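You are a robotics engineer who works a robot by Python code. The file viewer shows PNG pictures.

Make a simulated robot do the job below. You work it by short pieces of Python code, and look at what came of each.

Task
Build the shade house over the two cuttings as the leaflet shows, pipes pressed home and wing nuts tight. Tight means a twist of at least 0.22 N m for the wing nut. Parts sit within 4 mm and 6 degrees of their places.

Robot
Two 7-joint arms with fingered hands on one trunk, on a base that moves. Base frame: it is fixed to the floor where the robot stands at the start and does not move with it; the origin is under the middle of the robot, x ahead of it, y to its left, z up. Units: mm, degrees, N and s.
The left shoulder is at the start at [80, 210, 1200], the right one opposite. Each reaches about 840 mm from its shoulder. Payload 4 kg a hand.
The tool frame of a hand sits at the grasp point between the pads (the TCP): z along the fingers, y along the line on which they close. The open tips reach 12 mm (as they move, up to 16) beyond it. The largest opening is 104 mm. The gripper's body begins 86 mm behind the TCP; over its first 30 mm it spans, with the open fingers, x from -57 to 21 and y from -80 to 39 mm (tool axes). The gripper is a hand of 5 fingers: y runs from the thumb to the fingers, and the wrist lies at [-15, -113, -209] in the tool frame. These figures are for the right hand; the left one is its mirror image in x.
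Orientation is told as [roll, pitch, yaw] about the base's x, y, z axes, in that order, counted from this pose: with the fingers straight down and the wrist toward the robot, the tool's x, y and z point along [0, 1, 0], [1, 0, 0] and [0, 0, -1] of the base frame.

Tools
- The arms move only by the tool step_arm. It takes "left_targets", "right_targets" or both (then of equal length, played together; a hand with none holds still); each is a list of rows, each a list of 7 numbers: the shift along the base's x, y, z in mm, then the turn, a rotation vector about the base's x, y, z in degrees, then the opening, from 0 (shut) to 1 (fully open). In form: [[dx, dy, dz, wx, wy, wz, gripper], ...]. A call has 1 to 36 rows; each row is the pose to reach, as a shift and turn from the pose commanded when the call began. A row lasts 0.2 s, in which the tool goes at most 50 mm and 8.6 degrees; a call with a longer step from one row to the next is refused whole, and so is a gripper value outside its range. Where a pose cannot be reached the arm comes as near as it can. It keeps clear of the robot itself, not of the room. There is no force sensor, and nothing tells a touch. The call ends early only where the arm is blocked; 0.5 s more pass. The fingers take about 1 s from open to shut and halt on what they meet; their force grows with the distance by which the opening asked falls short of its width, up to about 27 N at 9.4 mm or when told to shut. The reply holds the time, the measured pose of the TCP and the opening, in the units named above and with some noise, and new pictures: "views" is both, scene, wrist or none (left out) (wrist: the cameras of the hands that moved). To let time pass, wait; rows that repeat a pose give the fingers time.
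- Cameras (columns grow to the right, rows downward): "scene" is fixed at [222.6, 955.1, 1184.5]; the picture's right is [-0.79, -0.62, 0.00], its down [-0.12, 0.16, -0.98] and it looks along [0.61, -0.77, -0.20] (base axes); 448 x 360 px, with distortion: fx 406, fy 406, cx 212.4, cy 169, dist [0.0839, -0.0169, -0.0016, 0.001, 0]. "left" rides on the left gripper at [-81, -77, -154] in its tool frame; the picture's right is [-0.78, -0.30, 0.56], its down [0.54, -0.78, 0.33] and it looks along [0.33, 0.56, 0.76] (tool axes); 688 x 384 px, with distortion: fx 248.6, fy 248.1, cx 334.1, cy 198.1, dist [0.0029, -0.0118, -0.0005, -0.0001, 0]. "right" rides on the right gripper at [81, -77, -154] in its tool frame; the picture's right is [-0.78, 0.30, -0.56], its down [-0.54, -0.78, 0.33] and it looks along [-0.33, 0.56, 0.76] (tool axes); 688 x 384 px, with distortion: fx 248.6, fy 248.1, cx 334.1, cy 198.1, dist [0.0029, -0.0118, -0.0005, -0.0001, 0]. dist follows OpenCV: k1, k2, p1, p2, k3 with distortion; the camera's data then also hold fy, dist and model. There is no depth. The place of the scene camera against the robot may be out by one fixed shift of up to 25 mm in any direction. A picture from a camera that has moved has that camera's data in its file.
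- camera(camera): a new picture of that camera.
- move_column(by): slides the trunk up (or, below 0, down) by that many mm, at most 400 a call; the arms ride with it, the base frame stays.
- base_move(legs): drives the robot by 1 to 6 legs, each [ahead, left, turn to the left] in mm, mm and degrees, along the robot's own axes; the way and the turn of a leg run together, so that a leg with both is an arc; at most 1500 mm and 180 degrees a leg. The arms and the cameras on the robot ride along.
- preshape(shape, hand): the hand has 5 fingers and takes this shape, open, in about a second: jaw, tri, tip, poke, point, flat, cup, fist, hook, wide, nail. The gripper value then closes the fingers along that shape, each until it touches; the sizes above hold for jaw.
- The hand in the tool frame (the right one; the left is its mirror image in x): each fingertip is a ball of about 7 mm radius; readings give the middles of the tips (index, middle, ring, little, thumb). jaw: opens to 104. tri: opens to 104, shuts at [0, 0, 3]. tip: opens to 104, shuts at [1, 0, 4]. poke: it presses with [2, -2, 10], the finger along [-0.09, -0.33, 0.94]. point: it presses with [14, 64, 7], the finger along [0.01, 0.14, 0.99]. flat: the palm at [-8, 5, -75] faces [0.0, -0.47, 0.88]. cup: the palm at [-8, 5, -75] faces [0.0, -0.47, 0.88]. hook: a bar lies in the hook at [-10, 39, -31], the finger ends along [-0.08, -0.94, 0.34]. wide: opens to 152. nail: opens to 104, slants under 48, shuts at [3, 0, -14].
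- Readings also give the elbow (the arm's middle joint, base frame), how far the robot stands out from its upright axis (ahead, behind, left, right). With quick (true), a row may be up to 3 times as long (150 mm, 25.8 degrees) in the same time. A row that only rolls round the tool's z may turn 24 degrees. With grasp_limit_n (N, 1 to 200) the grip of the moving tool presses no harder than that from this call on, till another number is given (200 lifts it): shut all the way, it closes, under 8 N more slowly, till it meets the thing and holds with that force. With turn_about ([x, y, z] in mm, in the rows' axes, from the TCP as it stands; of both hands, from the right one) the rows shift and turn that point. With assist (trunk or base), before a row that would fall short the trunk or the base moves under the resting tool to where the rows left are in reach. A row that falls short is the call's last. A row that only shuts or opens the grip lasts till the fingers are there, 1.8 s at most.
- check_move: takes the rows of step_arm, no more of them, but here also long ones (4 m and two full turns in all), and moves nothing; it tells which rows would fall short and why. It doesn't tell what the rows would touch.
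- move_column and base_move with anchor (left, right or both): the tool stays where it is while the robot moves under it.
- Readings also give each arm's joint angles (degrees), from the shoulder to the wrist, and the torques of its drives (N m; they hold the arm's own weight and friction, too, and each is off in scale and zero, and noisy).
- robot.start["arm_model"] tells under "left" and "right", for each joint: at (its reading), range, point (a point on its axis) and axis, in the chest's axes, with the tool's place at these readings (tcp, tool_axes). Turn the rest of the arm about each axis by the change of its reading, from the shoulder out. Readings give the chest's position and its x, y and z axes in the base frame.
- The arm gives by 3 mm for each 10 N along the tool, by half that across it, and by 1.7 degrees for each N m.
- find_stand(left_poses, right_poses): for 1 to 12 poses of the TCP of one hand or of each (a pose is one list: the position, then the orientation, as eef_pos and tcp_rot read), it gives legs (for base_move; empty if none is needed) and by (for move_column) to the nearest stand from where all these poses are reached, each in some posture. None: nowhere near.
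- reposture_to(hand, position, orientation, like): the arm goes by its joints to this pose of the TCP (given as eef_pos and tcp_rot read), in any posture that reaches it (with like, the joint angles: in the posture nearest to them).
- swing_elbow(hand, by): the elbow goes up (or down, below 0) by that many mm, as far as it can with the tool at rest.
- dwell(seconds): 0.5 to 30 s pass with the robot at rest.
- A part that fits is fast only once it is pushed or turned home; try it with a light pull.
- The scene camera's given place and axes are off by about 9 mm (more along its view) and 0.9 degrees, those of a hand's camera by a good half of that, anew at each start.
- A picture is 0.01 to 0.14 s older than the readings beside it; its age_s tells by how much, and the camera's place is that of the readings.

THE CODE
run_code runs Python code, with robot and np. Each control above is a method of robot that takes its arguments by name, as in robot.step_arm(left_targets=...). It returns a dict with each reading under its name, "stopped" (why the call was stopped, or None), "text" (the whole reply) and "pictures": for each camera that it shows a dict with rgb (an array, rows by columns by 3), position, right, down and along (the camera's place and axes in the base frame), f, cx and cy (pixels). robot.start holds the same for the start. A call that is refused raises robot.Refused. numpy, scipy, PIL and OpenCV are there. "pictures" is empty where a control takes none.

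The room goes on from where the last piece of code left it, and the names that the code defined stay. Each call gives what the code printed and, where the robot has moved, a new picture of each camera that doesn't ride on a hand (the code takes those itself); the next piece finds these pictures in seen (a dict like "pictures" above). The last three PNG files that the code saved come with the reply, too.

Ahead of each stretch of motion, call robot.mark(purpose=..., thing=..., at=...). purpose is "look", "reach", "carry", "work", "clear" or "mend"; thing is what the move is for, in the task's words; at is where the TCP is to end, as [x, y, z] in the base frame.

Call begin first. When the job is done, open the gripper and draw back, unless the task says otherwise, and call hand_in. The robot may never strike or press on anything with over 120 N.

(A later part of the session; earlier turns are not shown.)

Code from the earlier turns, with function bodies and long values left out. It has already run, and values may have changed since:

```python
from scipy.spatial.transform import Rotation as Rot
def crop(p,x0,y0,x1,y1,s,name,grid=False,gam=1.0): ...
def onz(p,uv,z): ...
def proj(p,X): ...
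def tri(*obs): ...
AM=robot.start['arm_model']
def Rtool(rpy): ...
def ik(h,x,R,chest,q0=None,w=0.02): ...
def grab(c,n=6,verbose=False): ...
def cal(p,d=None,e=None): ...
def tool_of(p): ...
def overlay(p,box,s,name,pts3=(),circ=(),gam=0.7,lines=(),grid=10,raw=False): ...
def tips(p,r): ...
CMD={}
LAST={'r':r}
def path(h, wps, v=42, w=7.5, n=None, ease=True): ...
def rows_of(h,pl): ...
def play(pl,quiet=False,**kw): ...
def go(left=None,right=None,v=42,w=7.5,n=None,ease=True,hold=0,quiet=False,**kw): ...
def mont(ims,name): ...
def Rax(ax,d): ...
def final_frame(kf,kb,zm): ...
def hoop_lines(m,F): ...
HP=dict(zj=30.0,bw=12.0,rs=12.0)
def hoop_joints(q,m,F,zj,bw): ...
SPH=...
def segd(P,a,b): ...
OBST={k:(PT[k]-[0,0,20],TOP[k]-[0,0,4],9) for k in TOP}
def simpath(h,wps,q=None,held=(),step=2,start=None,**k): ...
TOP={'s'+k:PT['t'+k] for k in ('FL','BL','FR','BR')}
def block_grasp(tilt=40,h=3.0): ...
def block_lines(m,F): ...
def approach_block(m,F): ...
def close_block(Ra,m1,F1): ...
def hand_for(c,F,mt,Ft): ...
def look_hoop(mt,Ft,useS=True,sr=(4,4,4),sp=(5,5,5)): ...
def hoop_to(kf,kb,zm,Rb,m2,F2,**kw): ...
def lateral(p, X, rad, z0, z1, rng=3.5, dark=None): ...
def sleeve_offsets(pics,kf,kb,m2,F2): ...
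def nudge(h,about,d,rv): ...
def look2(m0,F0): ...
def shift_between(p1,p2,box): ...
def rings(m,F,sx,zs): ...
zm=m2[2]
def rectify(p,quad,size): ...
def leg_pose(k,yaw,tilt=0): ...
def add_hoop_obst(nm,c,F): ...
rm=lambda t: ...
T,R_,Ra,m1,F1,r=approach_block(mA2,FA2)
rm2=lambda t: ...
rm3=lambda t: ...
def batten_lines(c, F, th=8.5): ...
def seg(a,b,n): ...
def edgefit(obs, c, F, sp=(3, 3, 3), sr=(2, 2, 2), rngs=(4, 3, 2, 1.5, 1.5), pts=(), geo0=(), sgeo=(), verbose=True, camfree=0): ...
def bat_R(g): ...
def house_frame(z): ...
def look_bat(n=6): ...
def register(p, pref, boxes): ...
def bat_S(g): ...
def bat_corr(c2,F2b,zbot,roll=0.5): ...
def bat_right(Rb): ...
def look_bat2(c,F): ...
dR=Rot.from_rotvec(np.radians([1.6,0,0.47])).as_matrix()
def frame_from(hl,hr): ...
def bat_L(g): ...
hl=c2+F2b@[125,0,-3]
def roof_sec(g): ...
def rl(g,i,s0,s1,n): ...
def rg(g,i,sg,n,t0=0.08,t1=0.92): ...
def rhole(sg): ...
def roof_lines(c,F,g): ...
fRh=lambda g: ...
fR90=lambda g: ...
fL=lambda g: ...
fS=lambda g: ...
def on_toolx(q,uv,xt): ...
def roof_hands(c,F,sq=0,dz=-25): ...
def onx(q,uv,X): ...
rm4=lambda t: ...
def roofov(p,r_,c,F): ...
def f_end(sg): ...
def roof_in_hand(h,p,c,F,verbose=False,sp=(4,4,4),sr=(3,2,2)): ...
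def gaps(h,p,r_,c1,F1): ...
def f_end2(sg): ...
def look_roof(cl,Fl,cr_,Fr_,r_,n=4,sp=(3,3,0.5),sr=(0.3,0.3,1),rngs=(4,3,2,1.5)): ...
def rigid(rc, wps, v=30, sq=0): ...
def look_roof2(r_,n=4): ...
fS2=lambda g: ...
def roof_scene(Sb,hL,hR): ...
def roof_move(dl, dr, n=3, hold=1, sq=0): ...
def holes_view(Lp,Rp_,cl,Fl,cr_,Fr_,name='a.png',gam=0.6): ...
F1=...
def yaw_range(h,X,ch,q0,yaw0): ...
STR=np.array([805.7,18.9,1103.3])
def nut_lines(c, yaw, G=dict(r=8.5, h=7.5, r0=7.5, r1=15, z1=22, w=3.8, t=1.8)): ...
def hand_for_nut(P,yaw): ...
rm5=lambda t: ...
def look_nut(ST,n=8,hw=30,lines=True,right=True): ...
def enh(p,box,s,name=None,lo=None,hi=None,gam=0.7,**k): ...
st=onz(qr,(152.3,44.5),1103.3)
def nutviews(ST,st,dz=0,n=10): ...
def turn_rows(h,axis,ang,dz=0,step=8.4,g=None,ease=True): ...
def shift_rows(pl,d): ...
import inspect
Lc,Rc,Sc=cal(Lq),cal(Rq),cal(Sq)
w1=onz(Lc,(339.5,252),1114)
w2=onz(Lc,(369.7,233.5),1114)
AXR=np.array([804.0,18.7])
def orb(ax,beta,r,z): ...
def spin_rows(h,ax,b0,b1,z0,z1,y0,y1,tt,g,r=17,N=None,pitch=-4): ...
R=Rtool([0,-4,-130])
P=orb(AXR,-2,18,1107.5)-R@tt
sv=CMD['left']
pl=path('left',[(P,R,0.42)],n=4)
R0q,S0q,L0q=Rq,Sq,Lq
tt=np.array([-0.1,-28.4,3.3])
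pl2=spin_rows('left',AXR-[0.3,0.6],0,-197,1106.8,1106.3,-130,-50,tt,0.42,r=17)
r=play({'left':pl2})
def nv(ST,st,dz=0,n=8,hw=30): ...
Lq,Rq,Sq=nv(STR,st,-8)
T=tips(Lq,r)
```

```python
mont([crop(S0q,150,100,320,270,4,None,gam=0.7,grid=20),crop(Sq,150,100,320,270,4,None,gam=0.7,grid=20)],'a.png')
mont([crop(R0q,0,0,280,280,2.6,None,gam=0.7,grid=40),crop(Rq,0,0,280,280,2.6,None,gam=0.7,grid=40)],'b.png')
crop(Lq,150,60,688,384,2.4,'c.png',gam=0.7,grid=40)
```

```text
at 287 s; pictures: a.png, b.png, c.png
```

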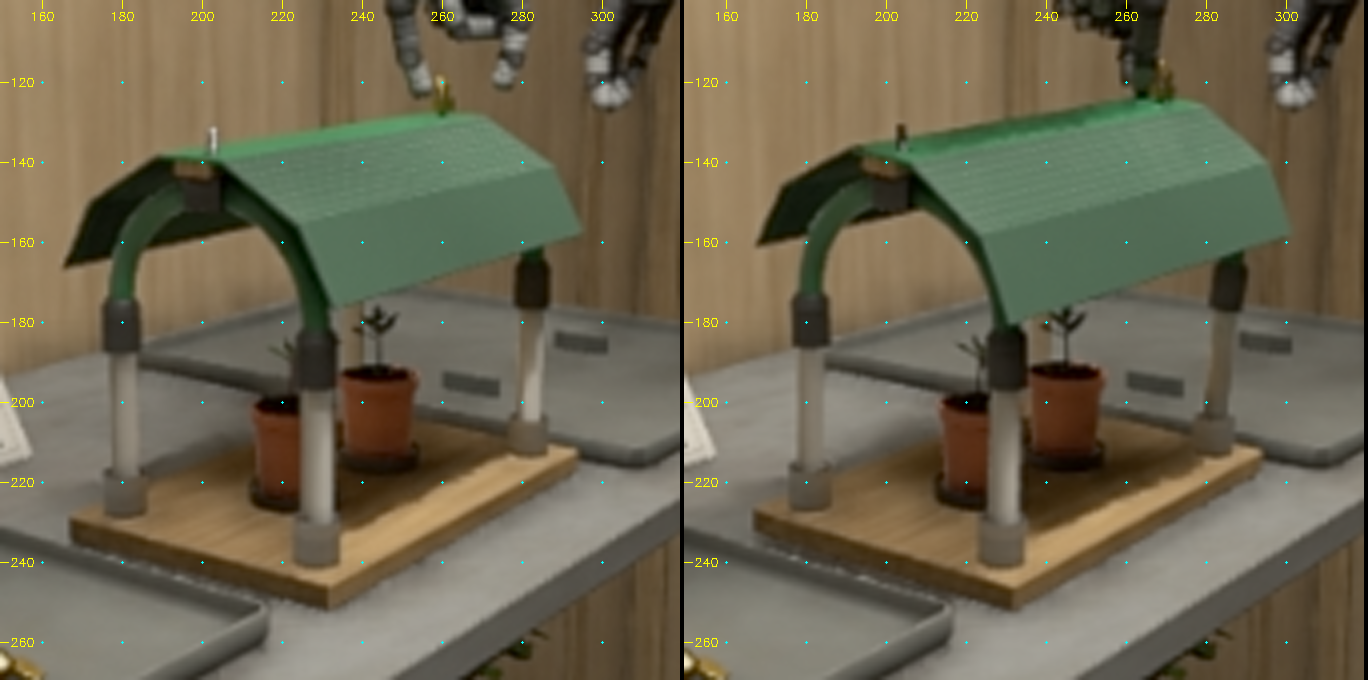

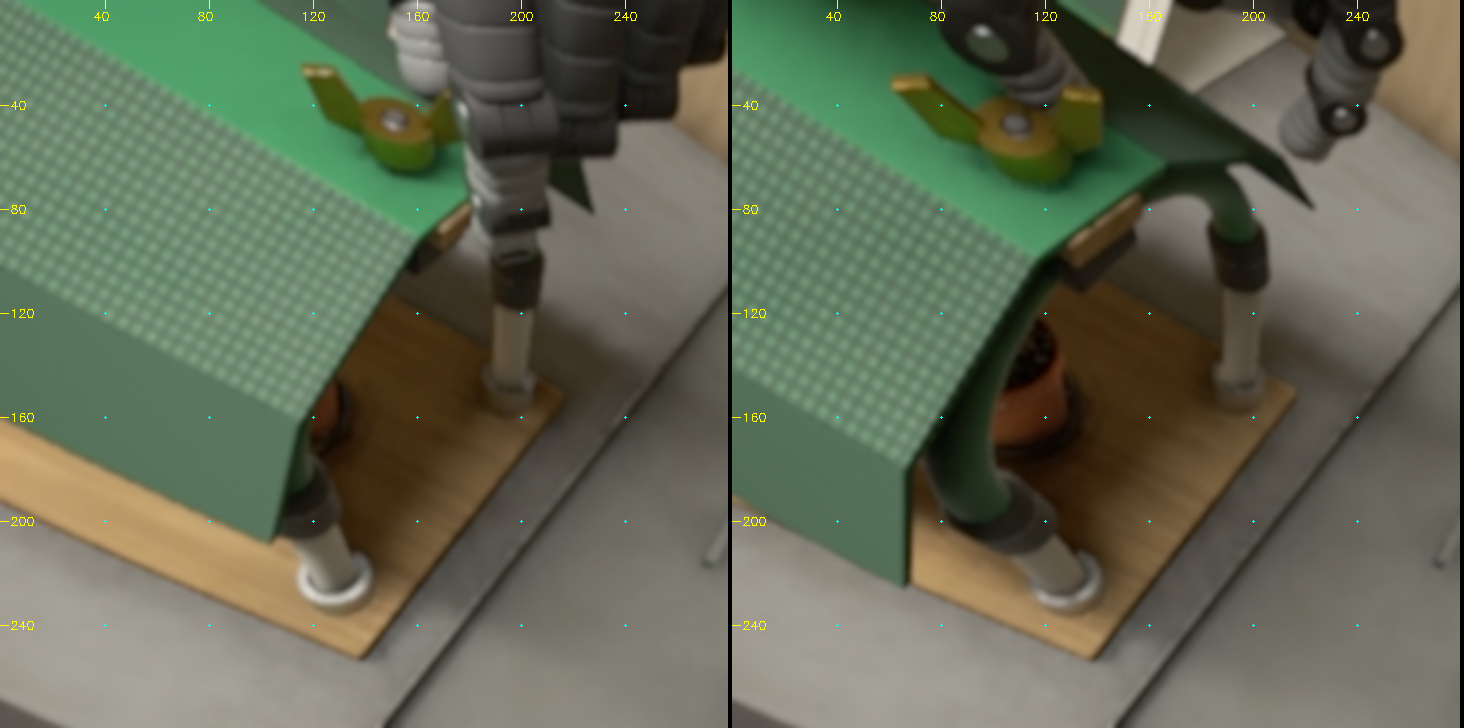

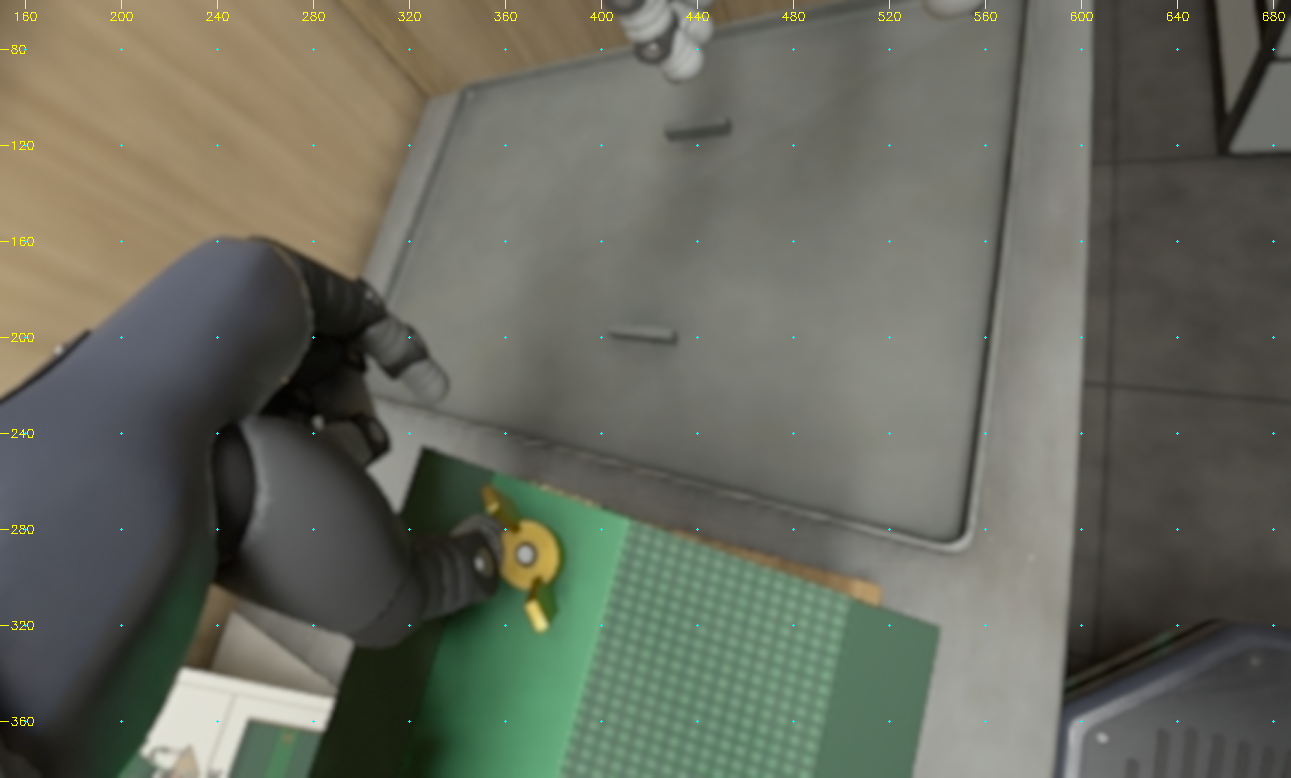

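```python
Lc,Rc,Sc=cal(Lq),cal(Rq),cal(Sq)
print(tri((Lc,(368.3,290.5)),(Rc,(109,47.5))))
mont([crop(R0q,170,60,230,170,7,None,gam=0.6,grid=10),crop(Rq,170,60,230,170,7,None,gam=0.6,grid=10)],'a.png')
mont([crop(R0q,70,160,160,250,7,None,gam=0.6,grid=10),crop(Rq,70,160,160,250,7,None,gam=0.6,grid=10)],'b.png')
enh(Rq,(55,15,165,85),11,'c.png')
print({k:v for k,v in OBST.items() if k[0]=='s'})
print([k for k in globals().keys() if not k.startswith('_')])
```

```text
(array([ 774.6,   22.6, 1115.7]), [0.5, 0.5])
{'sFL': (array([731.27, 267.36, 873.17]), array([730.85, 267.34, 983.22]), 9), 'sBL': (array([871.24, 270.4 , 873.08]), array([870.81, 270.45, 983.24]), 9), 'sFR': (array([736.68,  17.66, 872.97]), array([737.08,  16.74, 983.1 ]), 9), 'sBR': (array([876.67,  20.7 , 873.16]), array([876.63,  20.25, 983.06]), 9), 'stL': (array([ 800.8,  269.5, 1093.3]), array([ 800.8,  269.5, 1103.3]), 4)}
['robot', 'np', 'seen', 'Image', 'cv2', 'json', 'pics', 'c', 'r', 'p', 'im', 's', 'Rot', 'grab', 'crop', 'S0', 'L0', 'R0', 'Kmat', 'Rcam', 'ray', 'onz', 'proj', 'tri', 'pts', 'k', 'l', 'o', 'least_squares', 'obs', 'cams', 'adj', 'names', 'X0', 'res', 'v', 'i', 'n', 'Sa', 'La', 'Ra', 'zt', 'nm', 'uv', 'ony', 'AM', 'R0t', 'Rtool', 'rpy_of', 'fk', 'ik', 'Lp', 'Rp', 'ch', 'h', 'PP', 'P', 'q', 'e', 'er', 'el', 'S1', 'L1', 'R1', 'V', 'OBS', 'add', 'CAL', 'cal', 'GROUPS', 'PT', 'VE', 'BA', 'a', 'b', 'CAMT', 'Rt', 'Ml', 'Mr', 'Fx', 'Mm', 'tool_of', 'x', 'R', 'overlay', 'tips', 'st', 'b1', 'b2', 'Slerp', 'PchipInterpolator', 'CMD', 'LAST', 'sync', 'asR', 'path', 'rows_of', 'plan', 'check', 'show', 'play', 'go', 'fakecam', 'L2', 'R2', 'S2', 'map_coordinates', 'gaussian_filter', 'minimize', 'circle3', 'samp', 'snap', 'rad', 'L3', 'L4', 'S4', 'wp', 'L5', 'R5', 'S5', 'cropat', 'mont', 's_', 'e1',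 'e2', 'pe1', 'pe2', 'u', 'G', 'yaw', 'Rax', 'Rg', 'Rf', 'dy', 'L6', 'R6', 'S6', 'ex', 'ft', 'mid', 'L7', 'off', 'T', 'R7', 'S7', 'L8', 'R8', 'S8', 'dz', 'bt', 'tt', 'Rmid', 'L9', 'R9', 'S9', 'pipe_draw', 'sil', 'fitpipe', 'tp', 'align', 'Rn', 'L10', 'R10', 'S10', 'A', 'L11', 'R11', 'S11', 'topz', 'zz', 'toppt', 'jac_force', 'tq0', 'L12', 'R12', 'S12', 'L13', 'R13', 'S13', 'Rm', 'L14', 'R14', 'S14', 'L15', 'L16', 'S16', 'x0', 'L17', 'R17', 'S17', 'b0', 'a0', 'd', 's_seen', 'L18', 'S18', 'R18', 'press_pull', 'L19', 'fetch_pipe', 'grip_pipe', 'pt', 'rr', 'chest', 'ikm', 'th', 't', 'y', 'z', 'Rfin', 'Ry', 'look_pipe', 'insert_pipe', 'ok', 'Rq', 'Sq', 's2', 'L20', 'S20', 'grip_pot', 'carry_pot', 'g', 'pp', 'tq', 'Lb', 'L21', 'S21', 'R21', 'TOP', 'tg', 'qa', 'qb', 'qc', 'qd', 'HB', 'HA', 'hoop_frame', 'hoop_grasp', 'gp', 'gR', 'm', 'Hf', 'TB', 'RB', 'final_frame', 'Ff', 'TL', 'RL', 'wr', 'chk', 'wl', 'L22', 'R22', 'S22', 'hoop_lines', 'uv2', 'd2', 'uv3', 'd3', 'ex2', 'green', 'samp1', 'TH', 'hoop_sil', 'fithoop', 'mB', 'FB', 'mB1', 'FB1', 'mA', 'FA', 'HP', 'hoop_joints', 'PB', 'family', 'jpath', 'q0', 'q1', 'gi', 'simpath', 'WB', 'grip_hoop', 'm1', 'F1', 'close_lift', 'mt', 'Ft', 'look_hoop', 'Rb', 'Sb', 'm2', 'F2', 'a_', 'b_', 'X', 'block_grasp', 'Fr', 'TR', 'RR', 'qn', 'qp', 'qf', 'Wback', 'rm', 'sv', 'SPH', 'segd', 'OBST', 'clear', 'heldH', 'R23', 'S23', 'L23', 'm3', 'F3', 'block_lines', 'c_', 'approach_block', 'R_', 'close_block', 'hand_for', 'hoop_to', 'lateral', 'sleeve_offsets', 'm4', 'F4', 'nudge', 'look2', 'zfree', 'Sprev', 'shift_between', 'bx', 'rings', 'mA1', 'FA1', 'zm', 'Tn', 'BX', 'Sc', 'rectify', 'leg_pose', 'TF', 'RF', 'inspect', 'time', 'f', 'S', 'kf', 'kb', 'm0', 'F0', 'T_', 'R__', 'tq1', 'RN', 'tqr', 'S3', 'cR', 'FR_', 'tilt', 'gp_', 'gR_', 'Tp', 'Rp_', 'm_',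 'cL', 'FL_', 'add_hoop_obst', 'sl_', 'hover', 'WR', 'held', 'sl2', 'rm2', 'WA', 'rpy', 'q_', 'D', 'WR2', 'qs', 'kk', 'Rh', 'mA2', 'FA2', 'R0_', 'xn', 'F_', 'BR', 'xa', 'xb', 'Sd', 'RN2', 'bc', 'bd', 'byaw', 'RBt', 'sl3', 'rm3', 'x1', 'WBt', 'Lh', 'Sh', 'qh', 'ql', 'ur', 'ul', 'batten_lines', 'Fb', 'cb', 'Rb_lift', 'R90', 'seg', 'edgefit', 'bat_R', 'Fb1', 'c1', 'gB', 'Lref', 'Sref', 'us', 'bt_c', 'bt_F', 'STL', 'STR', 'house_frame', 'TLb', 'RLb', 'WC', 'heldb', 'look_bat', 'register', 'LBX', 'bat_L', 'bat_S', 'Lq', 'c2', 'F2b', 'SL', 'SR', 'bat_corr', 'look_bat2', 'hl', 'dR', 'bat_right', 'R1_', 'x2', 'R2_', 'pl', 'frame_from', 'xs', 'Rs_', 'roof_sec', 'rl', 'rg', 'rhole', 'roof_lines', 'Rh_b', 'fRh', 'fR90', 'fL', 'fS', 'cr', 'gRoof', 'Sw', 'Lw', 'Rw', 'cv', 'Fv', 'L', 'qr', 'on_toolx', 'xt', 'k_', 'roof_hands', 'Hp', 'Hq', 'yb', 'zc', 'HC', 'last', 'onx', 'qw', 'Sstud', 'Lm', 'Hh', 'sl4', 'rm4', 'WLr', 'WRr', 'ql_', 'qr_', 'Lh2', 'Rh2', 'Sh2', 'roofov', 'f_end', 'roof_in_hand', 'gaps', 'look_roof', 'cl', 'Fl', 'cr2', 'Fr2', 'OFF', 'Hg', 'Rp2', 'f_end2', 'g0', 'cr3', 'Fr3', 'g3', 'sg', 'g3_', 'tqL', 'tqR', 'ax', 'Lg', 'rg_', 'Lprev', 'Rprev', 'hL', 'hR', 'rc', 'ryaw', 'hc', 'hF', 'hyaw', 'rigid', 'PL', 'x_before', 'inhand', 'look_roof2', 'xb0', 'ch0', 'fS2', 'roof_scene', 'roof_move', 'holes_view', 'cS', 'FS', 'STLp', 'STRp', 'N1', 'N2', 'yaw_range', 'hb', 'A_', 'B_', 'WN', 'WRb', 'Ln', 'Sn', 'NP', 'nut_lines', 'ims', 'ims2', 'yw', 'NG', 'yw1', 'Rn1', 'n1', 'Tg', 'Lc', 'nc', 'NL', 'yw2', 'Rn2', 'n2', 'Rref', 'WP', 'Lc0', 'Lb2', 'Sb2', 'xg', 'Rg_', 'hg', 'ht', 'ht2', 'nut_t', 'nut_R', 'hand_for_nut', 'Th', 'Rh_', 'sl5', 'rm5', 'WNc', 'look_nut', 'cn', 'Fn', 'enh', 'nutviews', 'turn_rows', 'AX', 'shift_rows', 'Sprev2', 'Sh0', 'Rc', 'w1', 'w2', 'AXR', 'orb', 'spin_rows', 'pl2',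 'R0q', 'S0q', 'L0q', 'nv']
at 287 s; pictures: a.png, b.png, c.png
```

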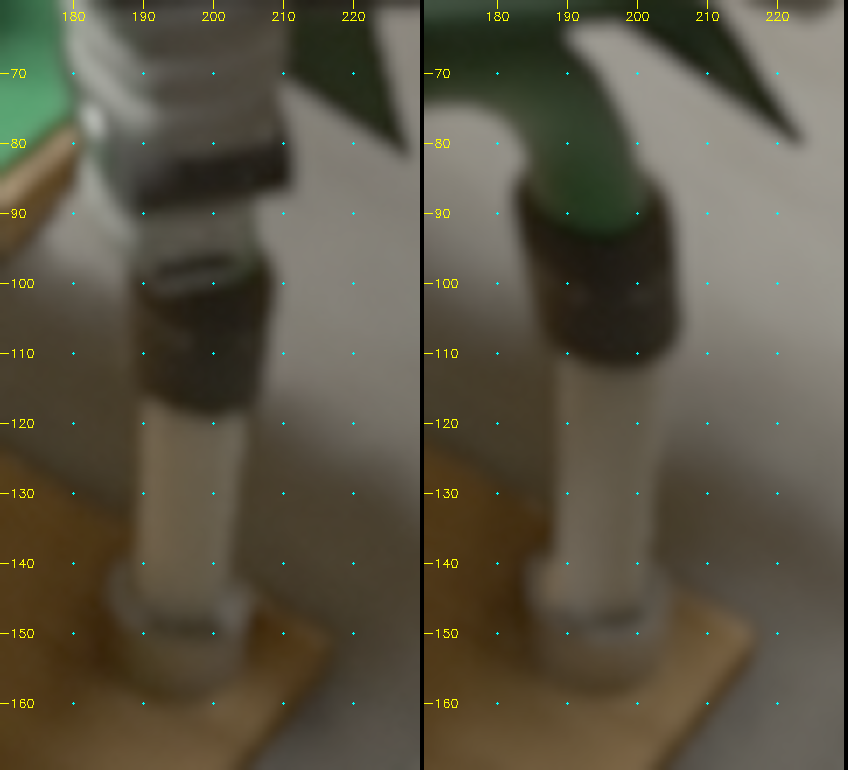

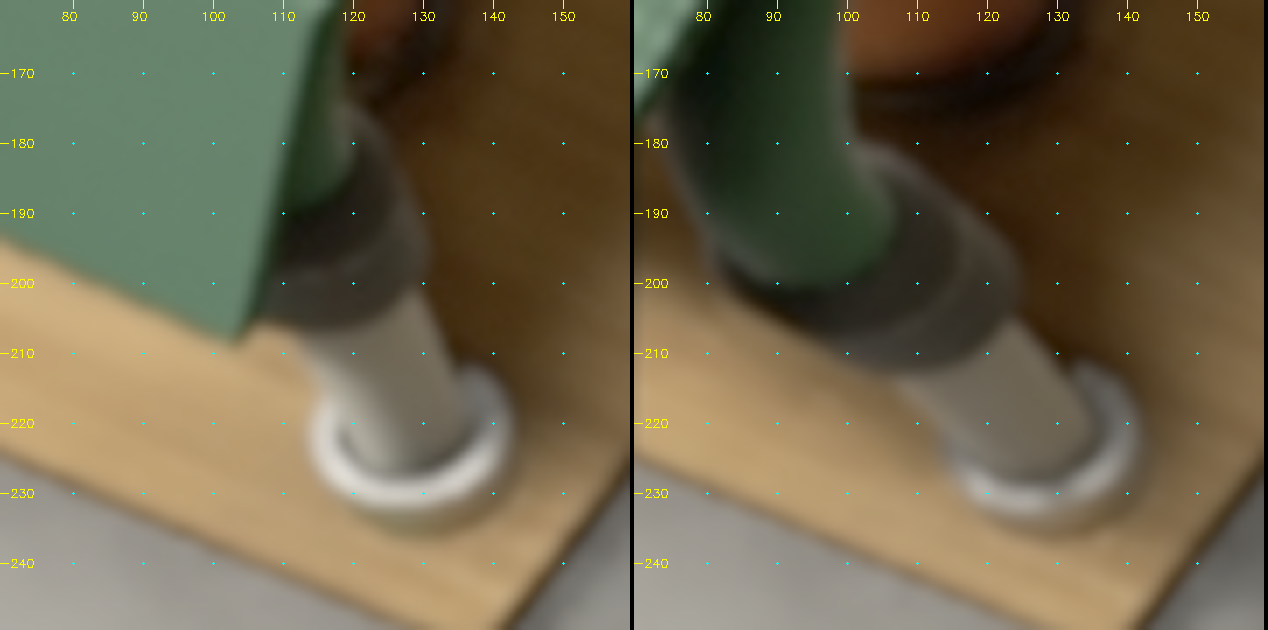

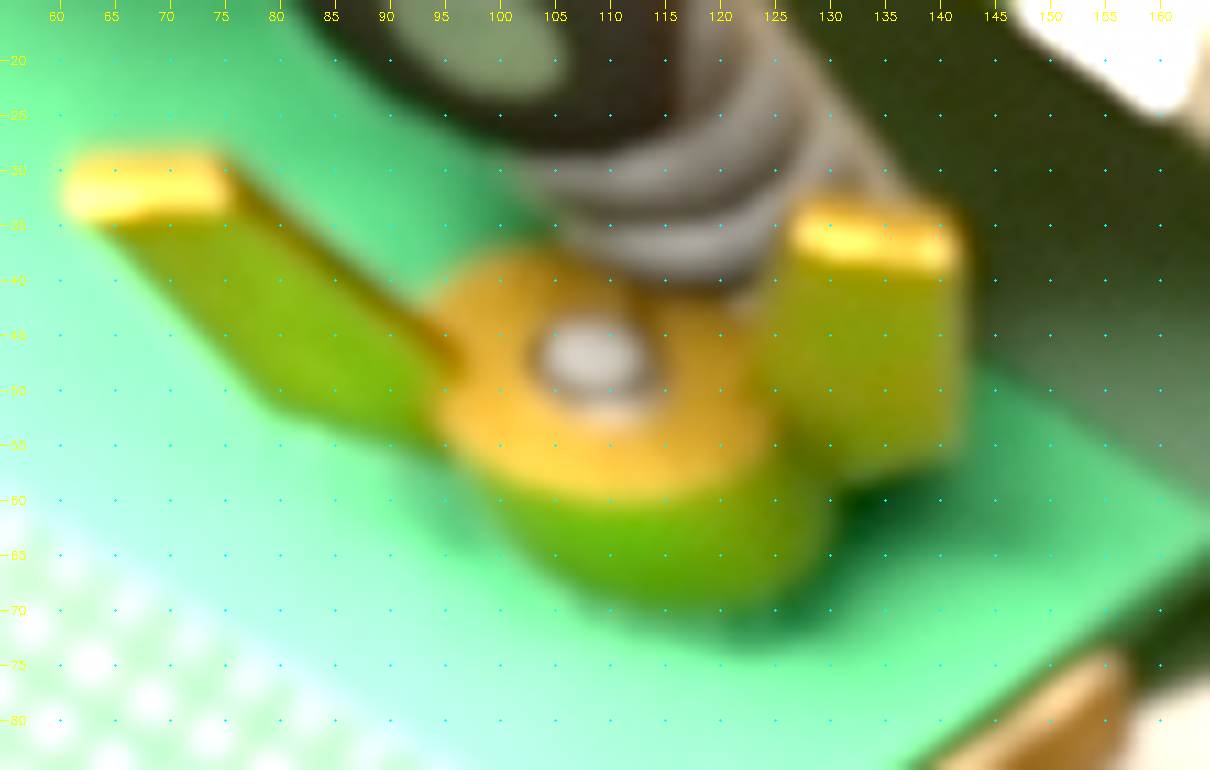

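```python
Rtilt,Stilt,Ltilt=Rq,Sq,Lq
P=CMD['left'][0]+[34,-1,0.5]
robot.mark(purpose='mend',thing='right hoop pulled askew by the thumb',at=[float(v) for v in P])
r=go(left=[(P,None,None)],n=9);print(r['left_fingertips'])
Lq=grab('left',6);Rq=grab('right',8);Sq=grab('scene',8);print(tips(Lq,r)[4])
mont([crop(S0q,150,100,320,270,4,None,gam=0.7,grid=20),crop(Sq,150,100,320,270,4,None,gam=0.7,grid=20)],'a.png')
mont([crop(R0q,0,0,280,280,2.6,None,gam=0.7,grid=40),crop(Rq,0,0,280,280,2.6,None,gam=0.7,grid=40)],'b.png')
crop(Lq,250,150,550,384,4,'c.png',gam=0.7,grid=20)
```

```text
t=290.0 left pos [ 843.2    1.6 1112.7] rot [  0.2  -4.2 -49.8] open 44.6 err [3.62 0.99 0.63] q [  -1.   93. -122.   75.   68.  -25.   49.] tq [-0.13, 13.77, 4.52, -0.85, -0.37, 0.6, 0.07]
[[0.2, 28.7, 4.5], [8.7, -2.8, -46.4], [25.7, -7.2, -55.5], [36.7, -8.2, -62.2], [0.1, -29.3, 3.6]]
[ 822.82   24.43 1107.7 ]
at 290 s; pictures: scene, a.png, b.png, c.png
```

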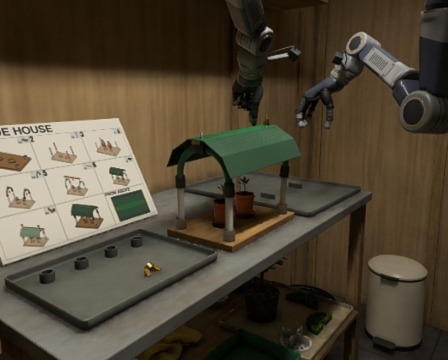

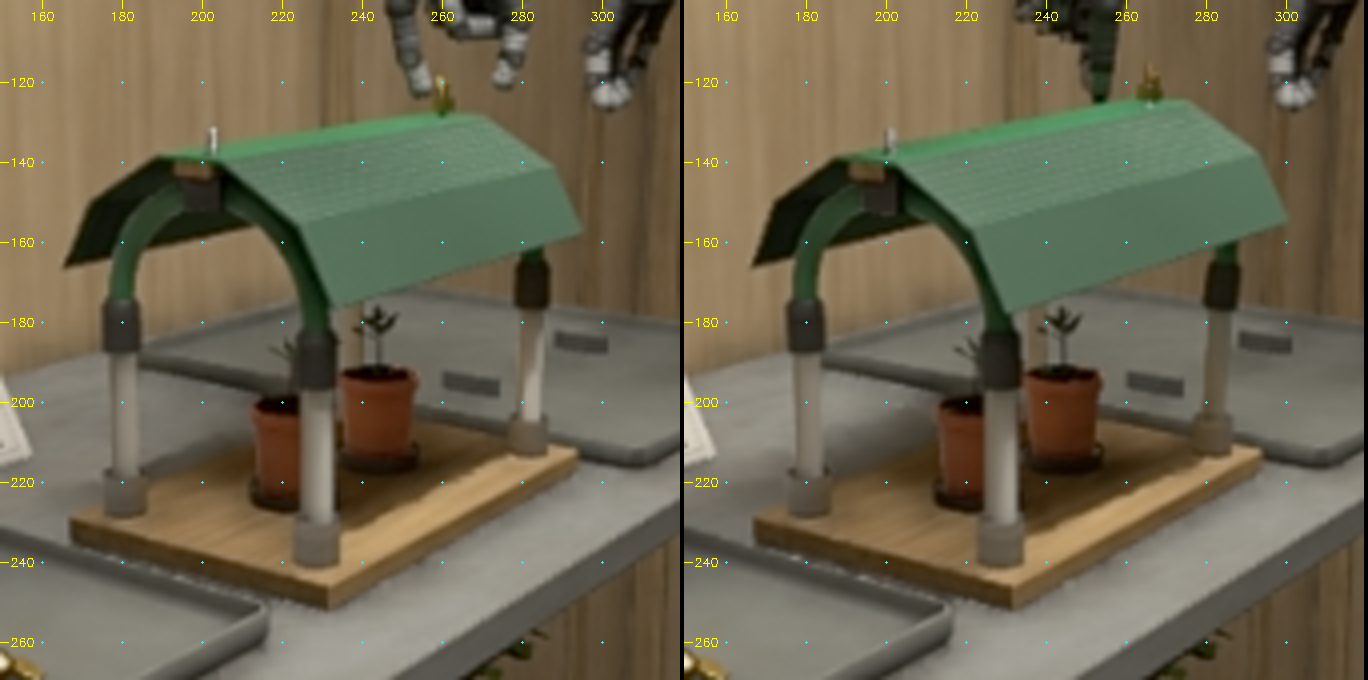

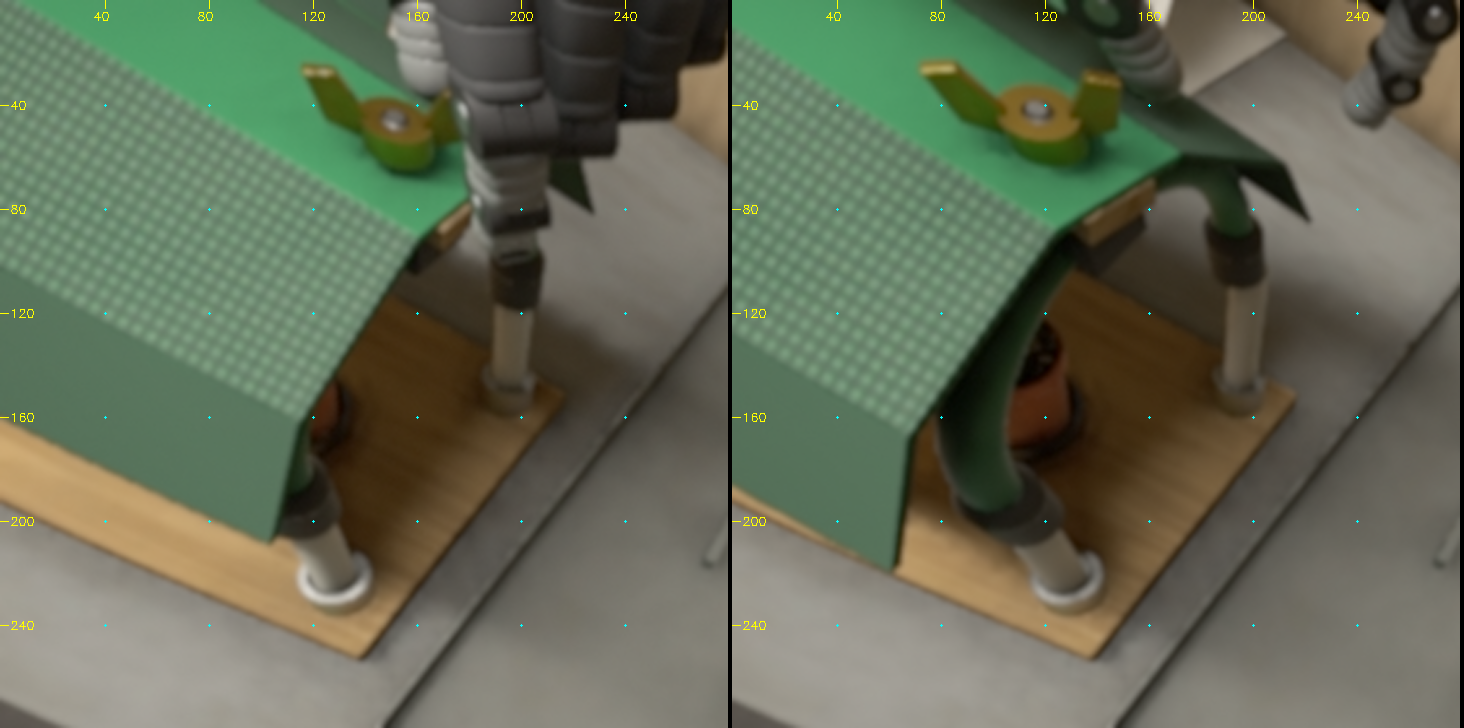

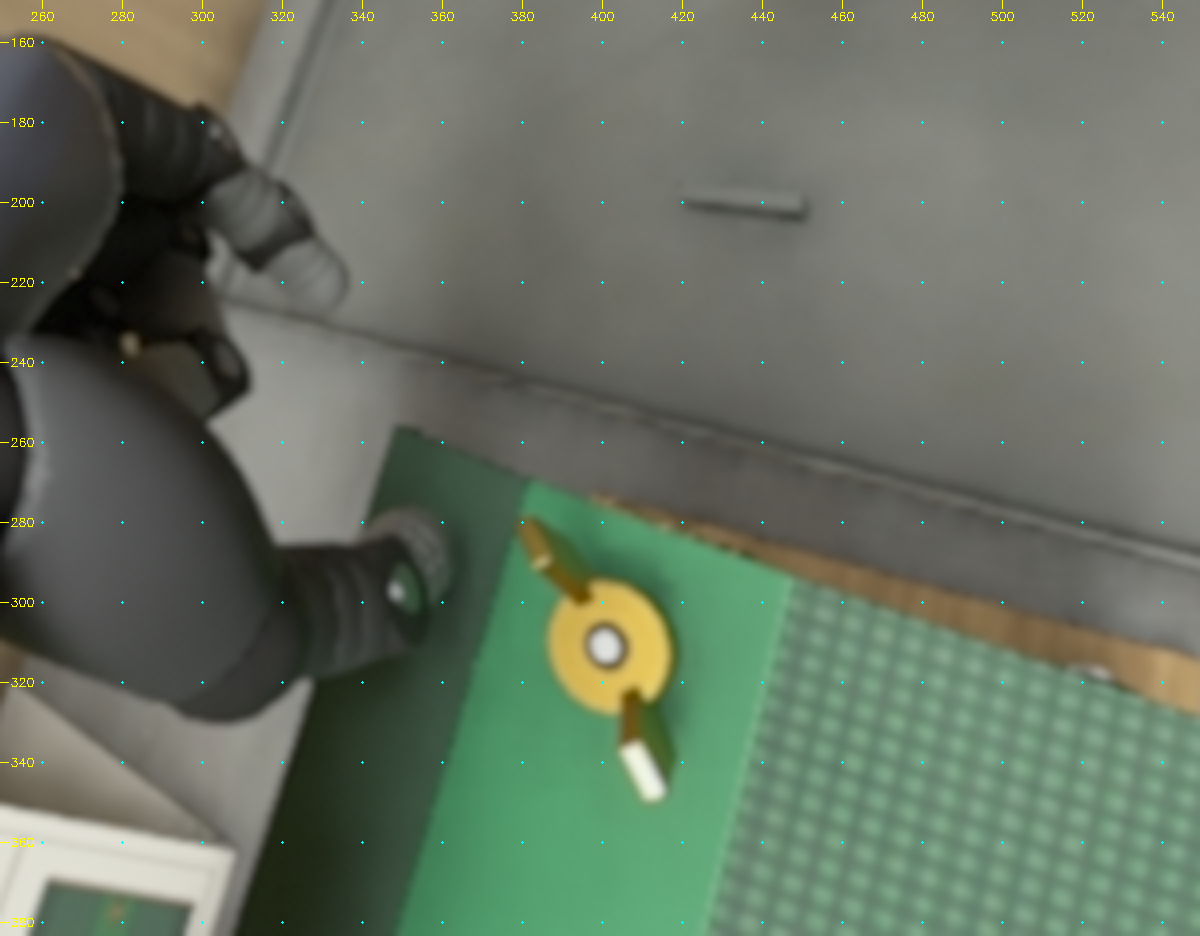

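```python
print(HP)
Lc,Rc,Sc=cal(Lq),cal(Rq),cal(Sq)
print(tri((Lc,(400.7,310.7)),(Rc,(117.3,41.5))))
mont([crop(R0q,170,60,230,170,7,None,gam=0.6,grid=10),crop(Rq,170,60,230,170,7,None,gam=0.6,grid=10)],'a.png')
mont([crop(R0q,70,160,160,250,7,None,gam=0.6,grid=10),crop(Rq,70,160,160,250,7,None,gam=0.6,grid=10)],'b.png')
```

```text
{'zj': 32.0, 'bw': 13.0, 'rs': 12.0}
(array([ 783.9,   25. , 1113.6]), [0.6, 0.6])
at 290 s; pictures: a.png, b.png
```

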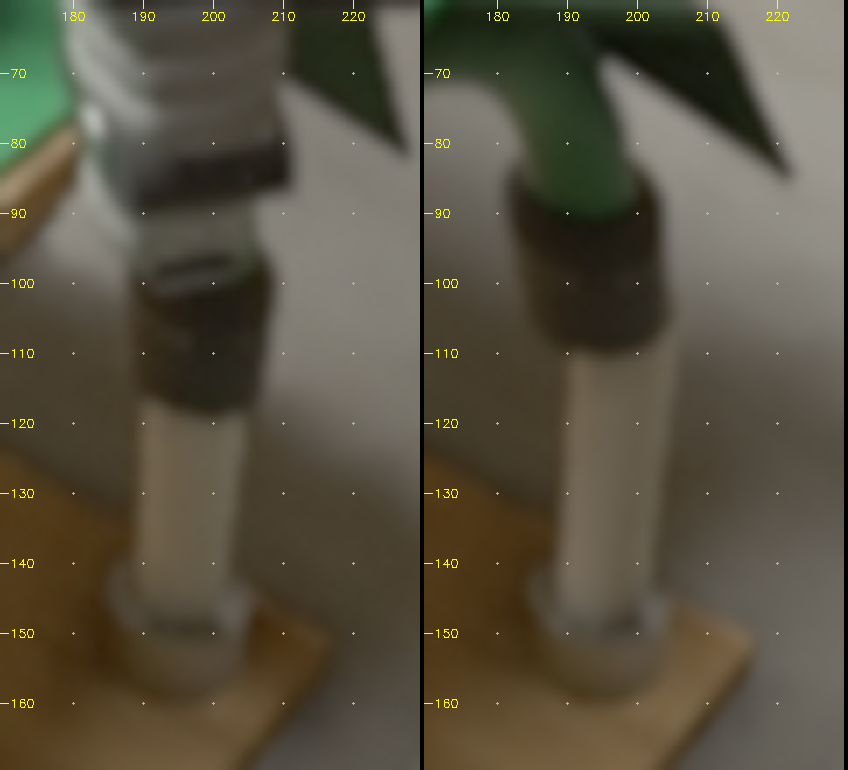

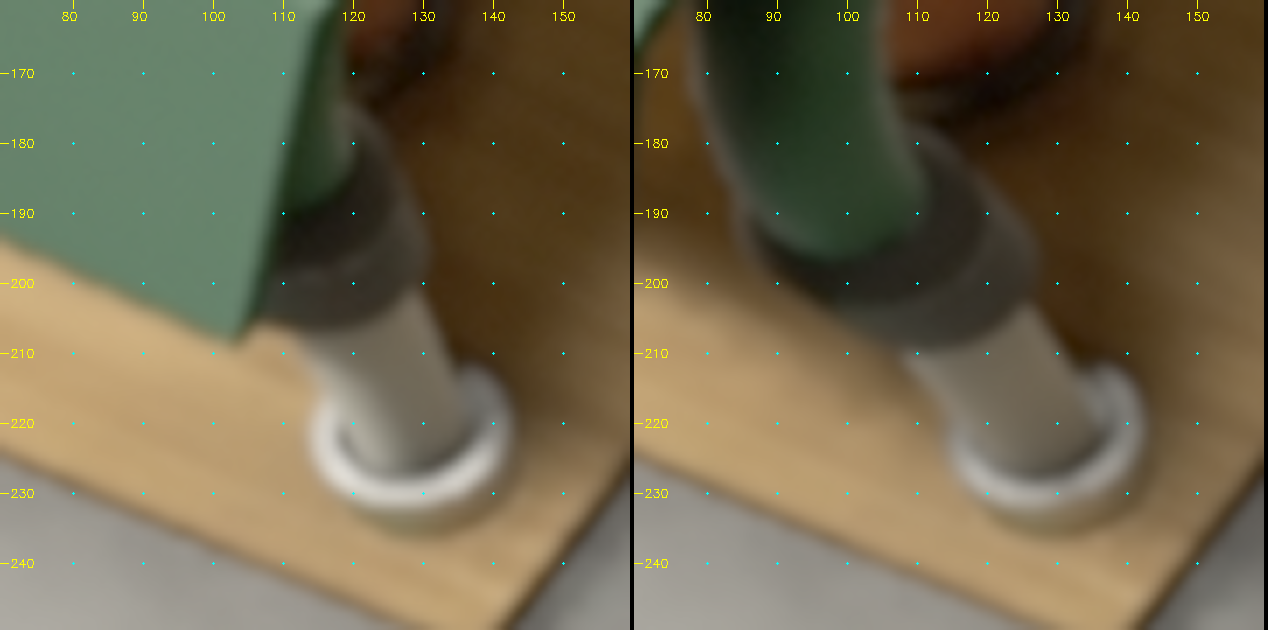

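```python
print(TOP);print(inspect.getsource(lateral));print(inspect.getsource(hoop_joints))
Rq=grab('right',16);Sq=grab('scene',16);Lq=grab('left',10)
m0,F0=final_frame('FR','BR',963.3) if 'FR' in TOP else (None,None)
print(m0,F0)
piv=TOP['FR'].copy();dR=Rot.from_rotvec(-np.radians(8.2)*F0[:,1]).as_matrix()
m1=piv+dR@(m0-piv)+[-2,2.5,0];F1=Rax('z',1.5)@Rax('x',-1.5)@dR@F0
print(m1+F1@[0,0,140])
hl=hoop_lines(m1,F1)
pc=[(TOP[k]-[0,0,d],8) for k in('FR','BR') for d in (0,40,85)]
overlay(Rq,(60,20,240,250),4.5,'a.png',lines=hl['lines'],circ=hl['circ']+pc,gam=0.6)
overlay(Sq,(225,110,305,225),9,'b.png',lines=hl['lines'],circ=hl['circ']+pc,gam=0.6)
```

```text
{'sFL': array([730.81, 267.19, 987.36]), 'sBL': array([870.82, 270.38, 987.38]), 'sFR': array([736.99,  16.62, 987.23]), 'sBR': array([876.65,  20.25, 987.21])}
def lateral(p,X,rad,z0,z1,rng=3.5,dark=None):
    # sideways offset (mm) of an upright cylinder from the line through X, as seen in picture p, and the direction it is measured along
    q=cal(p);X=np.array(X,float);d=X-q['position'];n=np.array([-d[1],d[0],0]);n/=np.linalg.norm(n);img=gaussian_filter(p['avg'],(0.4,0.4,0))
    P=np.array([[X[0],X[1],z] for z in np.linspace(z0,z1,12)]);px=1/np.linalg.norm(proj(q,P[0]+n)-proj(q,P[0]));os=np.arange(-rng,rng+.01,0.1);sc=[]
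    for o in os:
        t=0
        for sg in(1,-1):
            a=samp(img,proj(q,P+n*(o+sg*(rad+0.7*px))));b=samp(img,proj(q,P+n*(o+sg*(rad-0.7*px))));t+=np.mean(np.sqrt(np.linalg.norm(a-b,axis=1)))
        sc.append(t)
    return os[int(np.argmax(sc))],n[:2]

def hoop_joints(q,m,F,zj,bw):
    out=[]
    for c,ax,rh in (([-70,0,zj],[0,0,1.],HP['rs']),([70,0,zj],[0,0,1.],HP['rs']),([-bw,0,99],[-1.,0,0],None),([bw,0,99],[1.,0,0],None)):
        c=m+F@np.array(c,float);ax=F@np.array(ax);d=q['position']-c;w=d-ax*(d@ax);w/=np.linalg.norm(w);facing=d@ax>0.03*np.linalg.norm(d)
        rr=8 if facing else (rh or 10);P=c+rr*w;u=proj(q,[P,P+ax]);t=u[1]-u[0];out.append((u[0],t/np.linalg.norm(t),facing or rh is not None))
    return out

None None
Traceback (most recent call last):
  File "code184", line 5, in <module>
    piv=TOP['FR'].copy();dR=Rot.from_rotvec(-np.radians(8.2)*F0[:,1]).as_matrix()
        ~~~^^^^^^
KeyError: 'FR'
at 290 s; pictures: none, as the robot has not moved
```

```python
m0,F0=final_frame('sFR','sBR',963.3);print(zm)
piv=TOP['sFR'].copy();dR=Rot.from_rotvec(-np.radians(8.2)*F0[:,1]).as_matrix()
m1=piv+dR@(m0-piv)+[-2,2.5,0];F1=Rax('z',1.5)@Rax('x',-1.5)@dR@F0
print(m1+F1@[0,0,140])
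hl=hoop_lines(m1,F1)
pc=[(TOP[k]-[0,0,d],8) for k in('sFR','sBR') for d in (0,40,85)]
overlay(Rq,(60,20,240,250),4.5,'a.png',lines=hl['lines'],circ=hl['circ']+pc,gam=0.6)
overlay(Sq,(225,110,305,225),9,'b.png',lines=hl['lines'],circ=hl['circ']+pc,gam=0.6)
h0=hoop_lines(m0,F0)
overlay(R0q,(60,20,240,250),4.5,'c.png',lines=h0['lines'],circ=h0['circ']+pc,gam=0.6)
```

```text
991.0657959273018
[ 787.48   23.59 1112.04]
at 290 s; pictures: a.png, b.png, c.png
```

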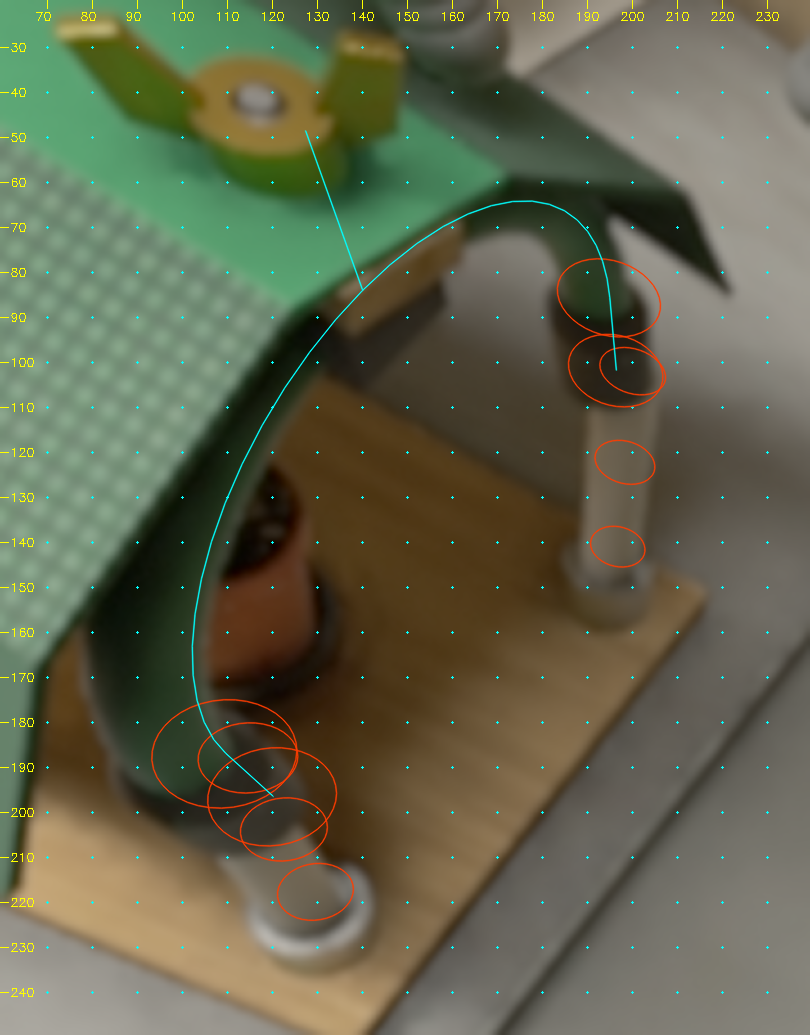

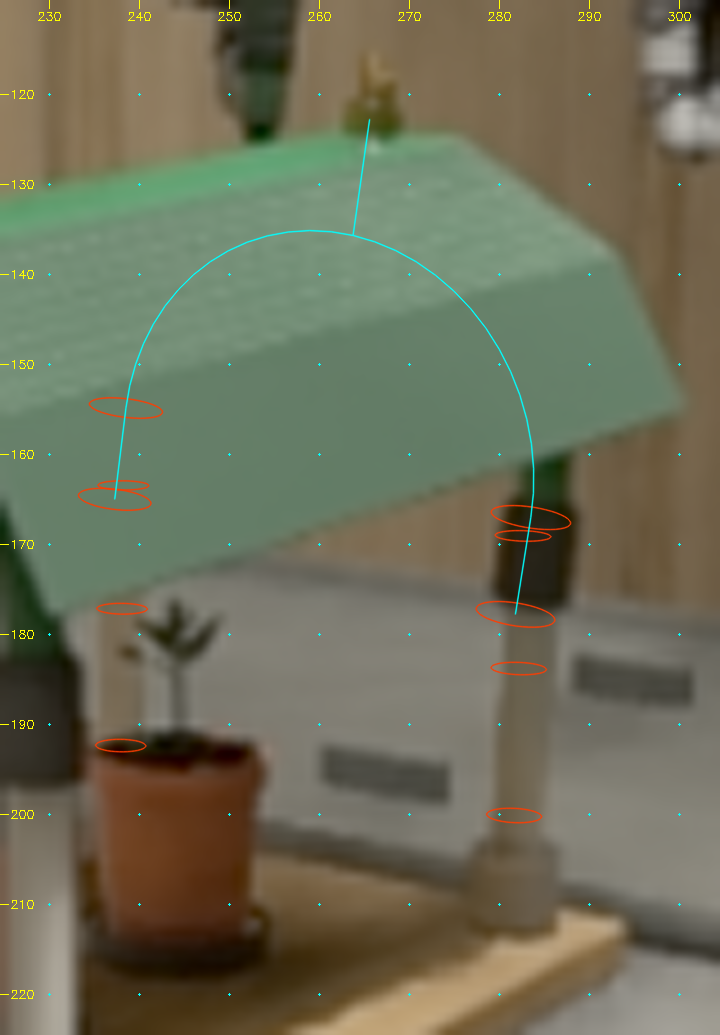

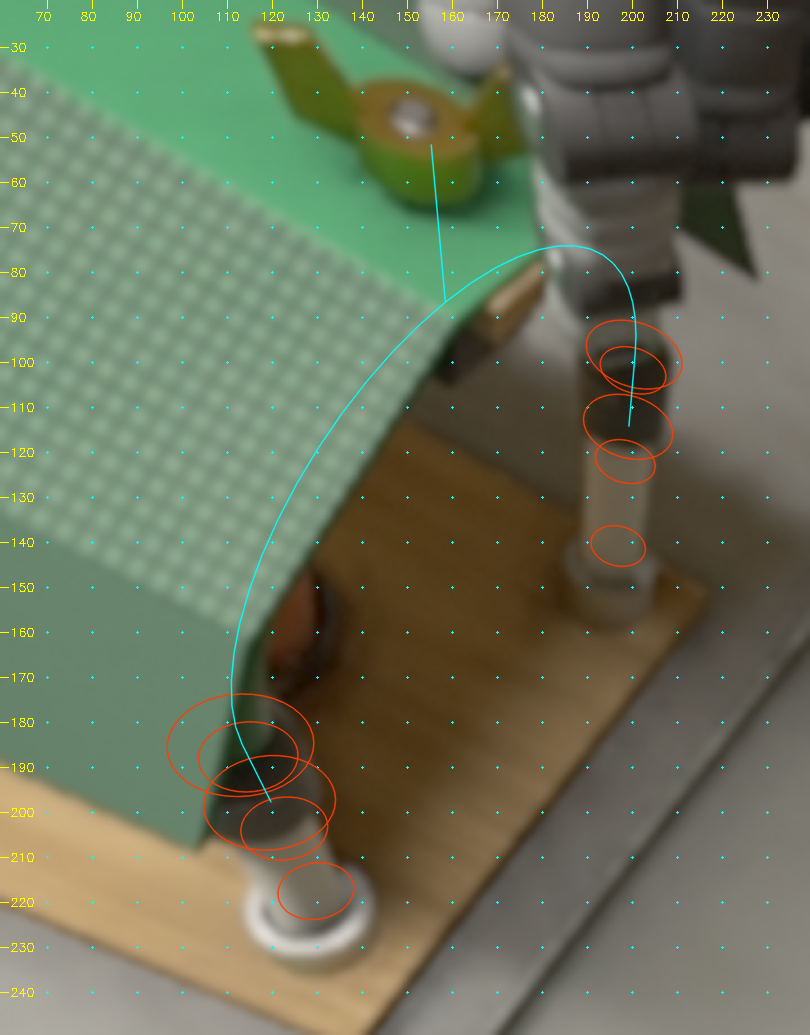

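```python
for p,nm in((R0q,'before'),(Rq,'now')):
    for k in('sFR','sBR'):
        print(nm,k,'pipe',lateral(p,TOP[k],8,915,950,rng=7))
print('cuff',lateral(Rq,TOP['sBR']+[-3,2,0],12,992,1004,rng=7),'pipe top',lateral(Rq,TOP['sBR'],8,950,968,rng=7))
ch=np.array(LAST['r']['chest position']);q0=np.array(LAST['r']['right_joint angles'])
for roll in(55,65,75,85):
  for yaw in(-25,-10,0,15):
    R=Rtool([roll,0,yaw]);out=[]
    for z in(1004,982):
        q,e,er,el=ik('right',np.array([873,20,z]),R,ch,q0);out.append((q.round().tolist(),round(e),el.round().tolist()))
    print(roll,yaw,out[0],out[1][1],'cam',(np.array([873,20,1004])+R@[81,-77,-154]).round())
print(AM['right']['range'])
```

```text
before sFR pipe (np.float64(1.7999999999999687), array([-0.83,  0.56]))
before sBR pipe (np.float64(1.5999999999999694), array([-0.48,  0.88]))
now sFR pipe (np.float64(4.899999999999958), array([-0.83,  0.56]))
now sBR pipe (np.float64(1.5999999999999694), array([-0.48,  0.88]))
cuff (np.float64(4.699999999999958), array([-0.49,  0.87])) pipe top (np.float64(1.3999999999999702), array([-0.48,  0.88]))
55 -25 ([-29.0, 2.0, 35.0, 80.0, 50.0, -33.0, 7.0], 0, [396.0, -63.0, 1137.0]) 0 cam [ 770.  -20. 1159.]
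55 -10 ([-28.0, 14.0, 52.0, 71.0, 53.0, -57.0, -17.0], 0, [451.0, -29.0, 1143.0]) 0 cam [ 783.  -45. 1159.]
55 0 ([-21.0, 23.0, 55.0, 64.0, 46.0, -71.0, -27.0], 0, [498.0, -18.0, 1156.0]) 0 cam [ 796.  -60. 1159.]
55 15 ([-8.0, 34.0, 51.0, 49.0, 36.0, -84.0, -38.0], 0, [559.0, -33.0, 1181.0]) 0 cam [ 819.  -77. 1159.]
65 -25 ([-27.0, 2.0, 37.0, 73.0, 75.0, -33.0, -13.0], 0, [396.0, -63.0, 1137.0]) 0 cam [ 759.  -43. 1142.]
65 -10 ([-28.0, 17.0, 60.0, 64.0, 61.0, -63.0, -25.0], 0, [467.0, -18.0, 1147.0]) 0 cam [ 779.  -70. 1142.]
65 0 ([-17.0, 26.0, 60.0, 55.0, 50.0, -76.0, -32.0], 0, [518.0, -18.0, 1163.0]) 0 cam [ 796.  -85. 1142.]
65 15 ([-2.0, 37.0, 54.0, 36.0, 37.0, -86.0, -41.0], 0, [579.0, -49.0, 1192.0]) 0 cam [ 826. -102. 1142.]
75 -25 ([-31.0, 4.0, 45.0, 65.0, 95.0, -39.0, -29.0], 0, [404.0, -56.0, 1137.0]) 0 cam [ 749.  -63. 1122.]
75 -10 ([-26.0, 22.0, 70.0, 55.0, 63.0, -71.0, -32.0], 0, [494.0, -8.0, 1156.0]) 0 cam [ 775.  -92. 1122.]
75 0 ([-11.0, 29.0, 64.0, 44.0, 51.0, -81.0, -37.0], 0, [540.0, -26.0, 1171.0]) 0 cam [ 796. -108. 1122.]
75 15 ([8.0, 42.0, 56.0, 19.0, 35.0, -87.0, -45.0], 0, [599.0, -80.0, 1206.0]) 0 cam [ 832. -123. 1122.]
85 -25 ([-44.0, 29.0, 107.0, 55.0, 63.0, -71.0, -42.0], 0, [503.0, 49.0, 1179.0]) 0 cam [ 741.  -80. 1098.]
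85 -10 ([-18.0, 26.0, 75.0, 43.0, 62.0, -78.0, -38.0], 0, [522.0, -12.0, 1166.0]) 0 cam [ 772. -111. 1098.]
85 0 ([-3.0, 33.0, 67.0, 30.0, 50.0, -85.0, -41.0], 0, [562.0, -45.0, 1181.0]) 0 cam [ 796. -126. 1098.]
85 15 ([18.0, 45.0, 58.0, 2.0, 32.0, -85.0, -47.0], 7, [606.0, -117.0, 1217.0]) 17 cam [ 837. -141. 1098.]
[[-107.0, 107.0], [-66.0, 124.0], [-147.0, 147.0], [2.0, 147.0], [-164.0, 164.0], [-115.0, 115.0], [-172.0, 172.0]]
at 290 s; pictures: none, as the robot has not moved
```

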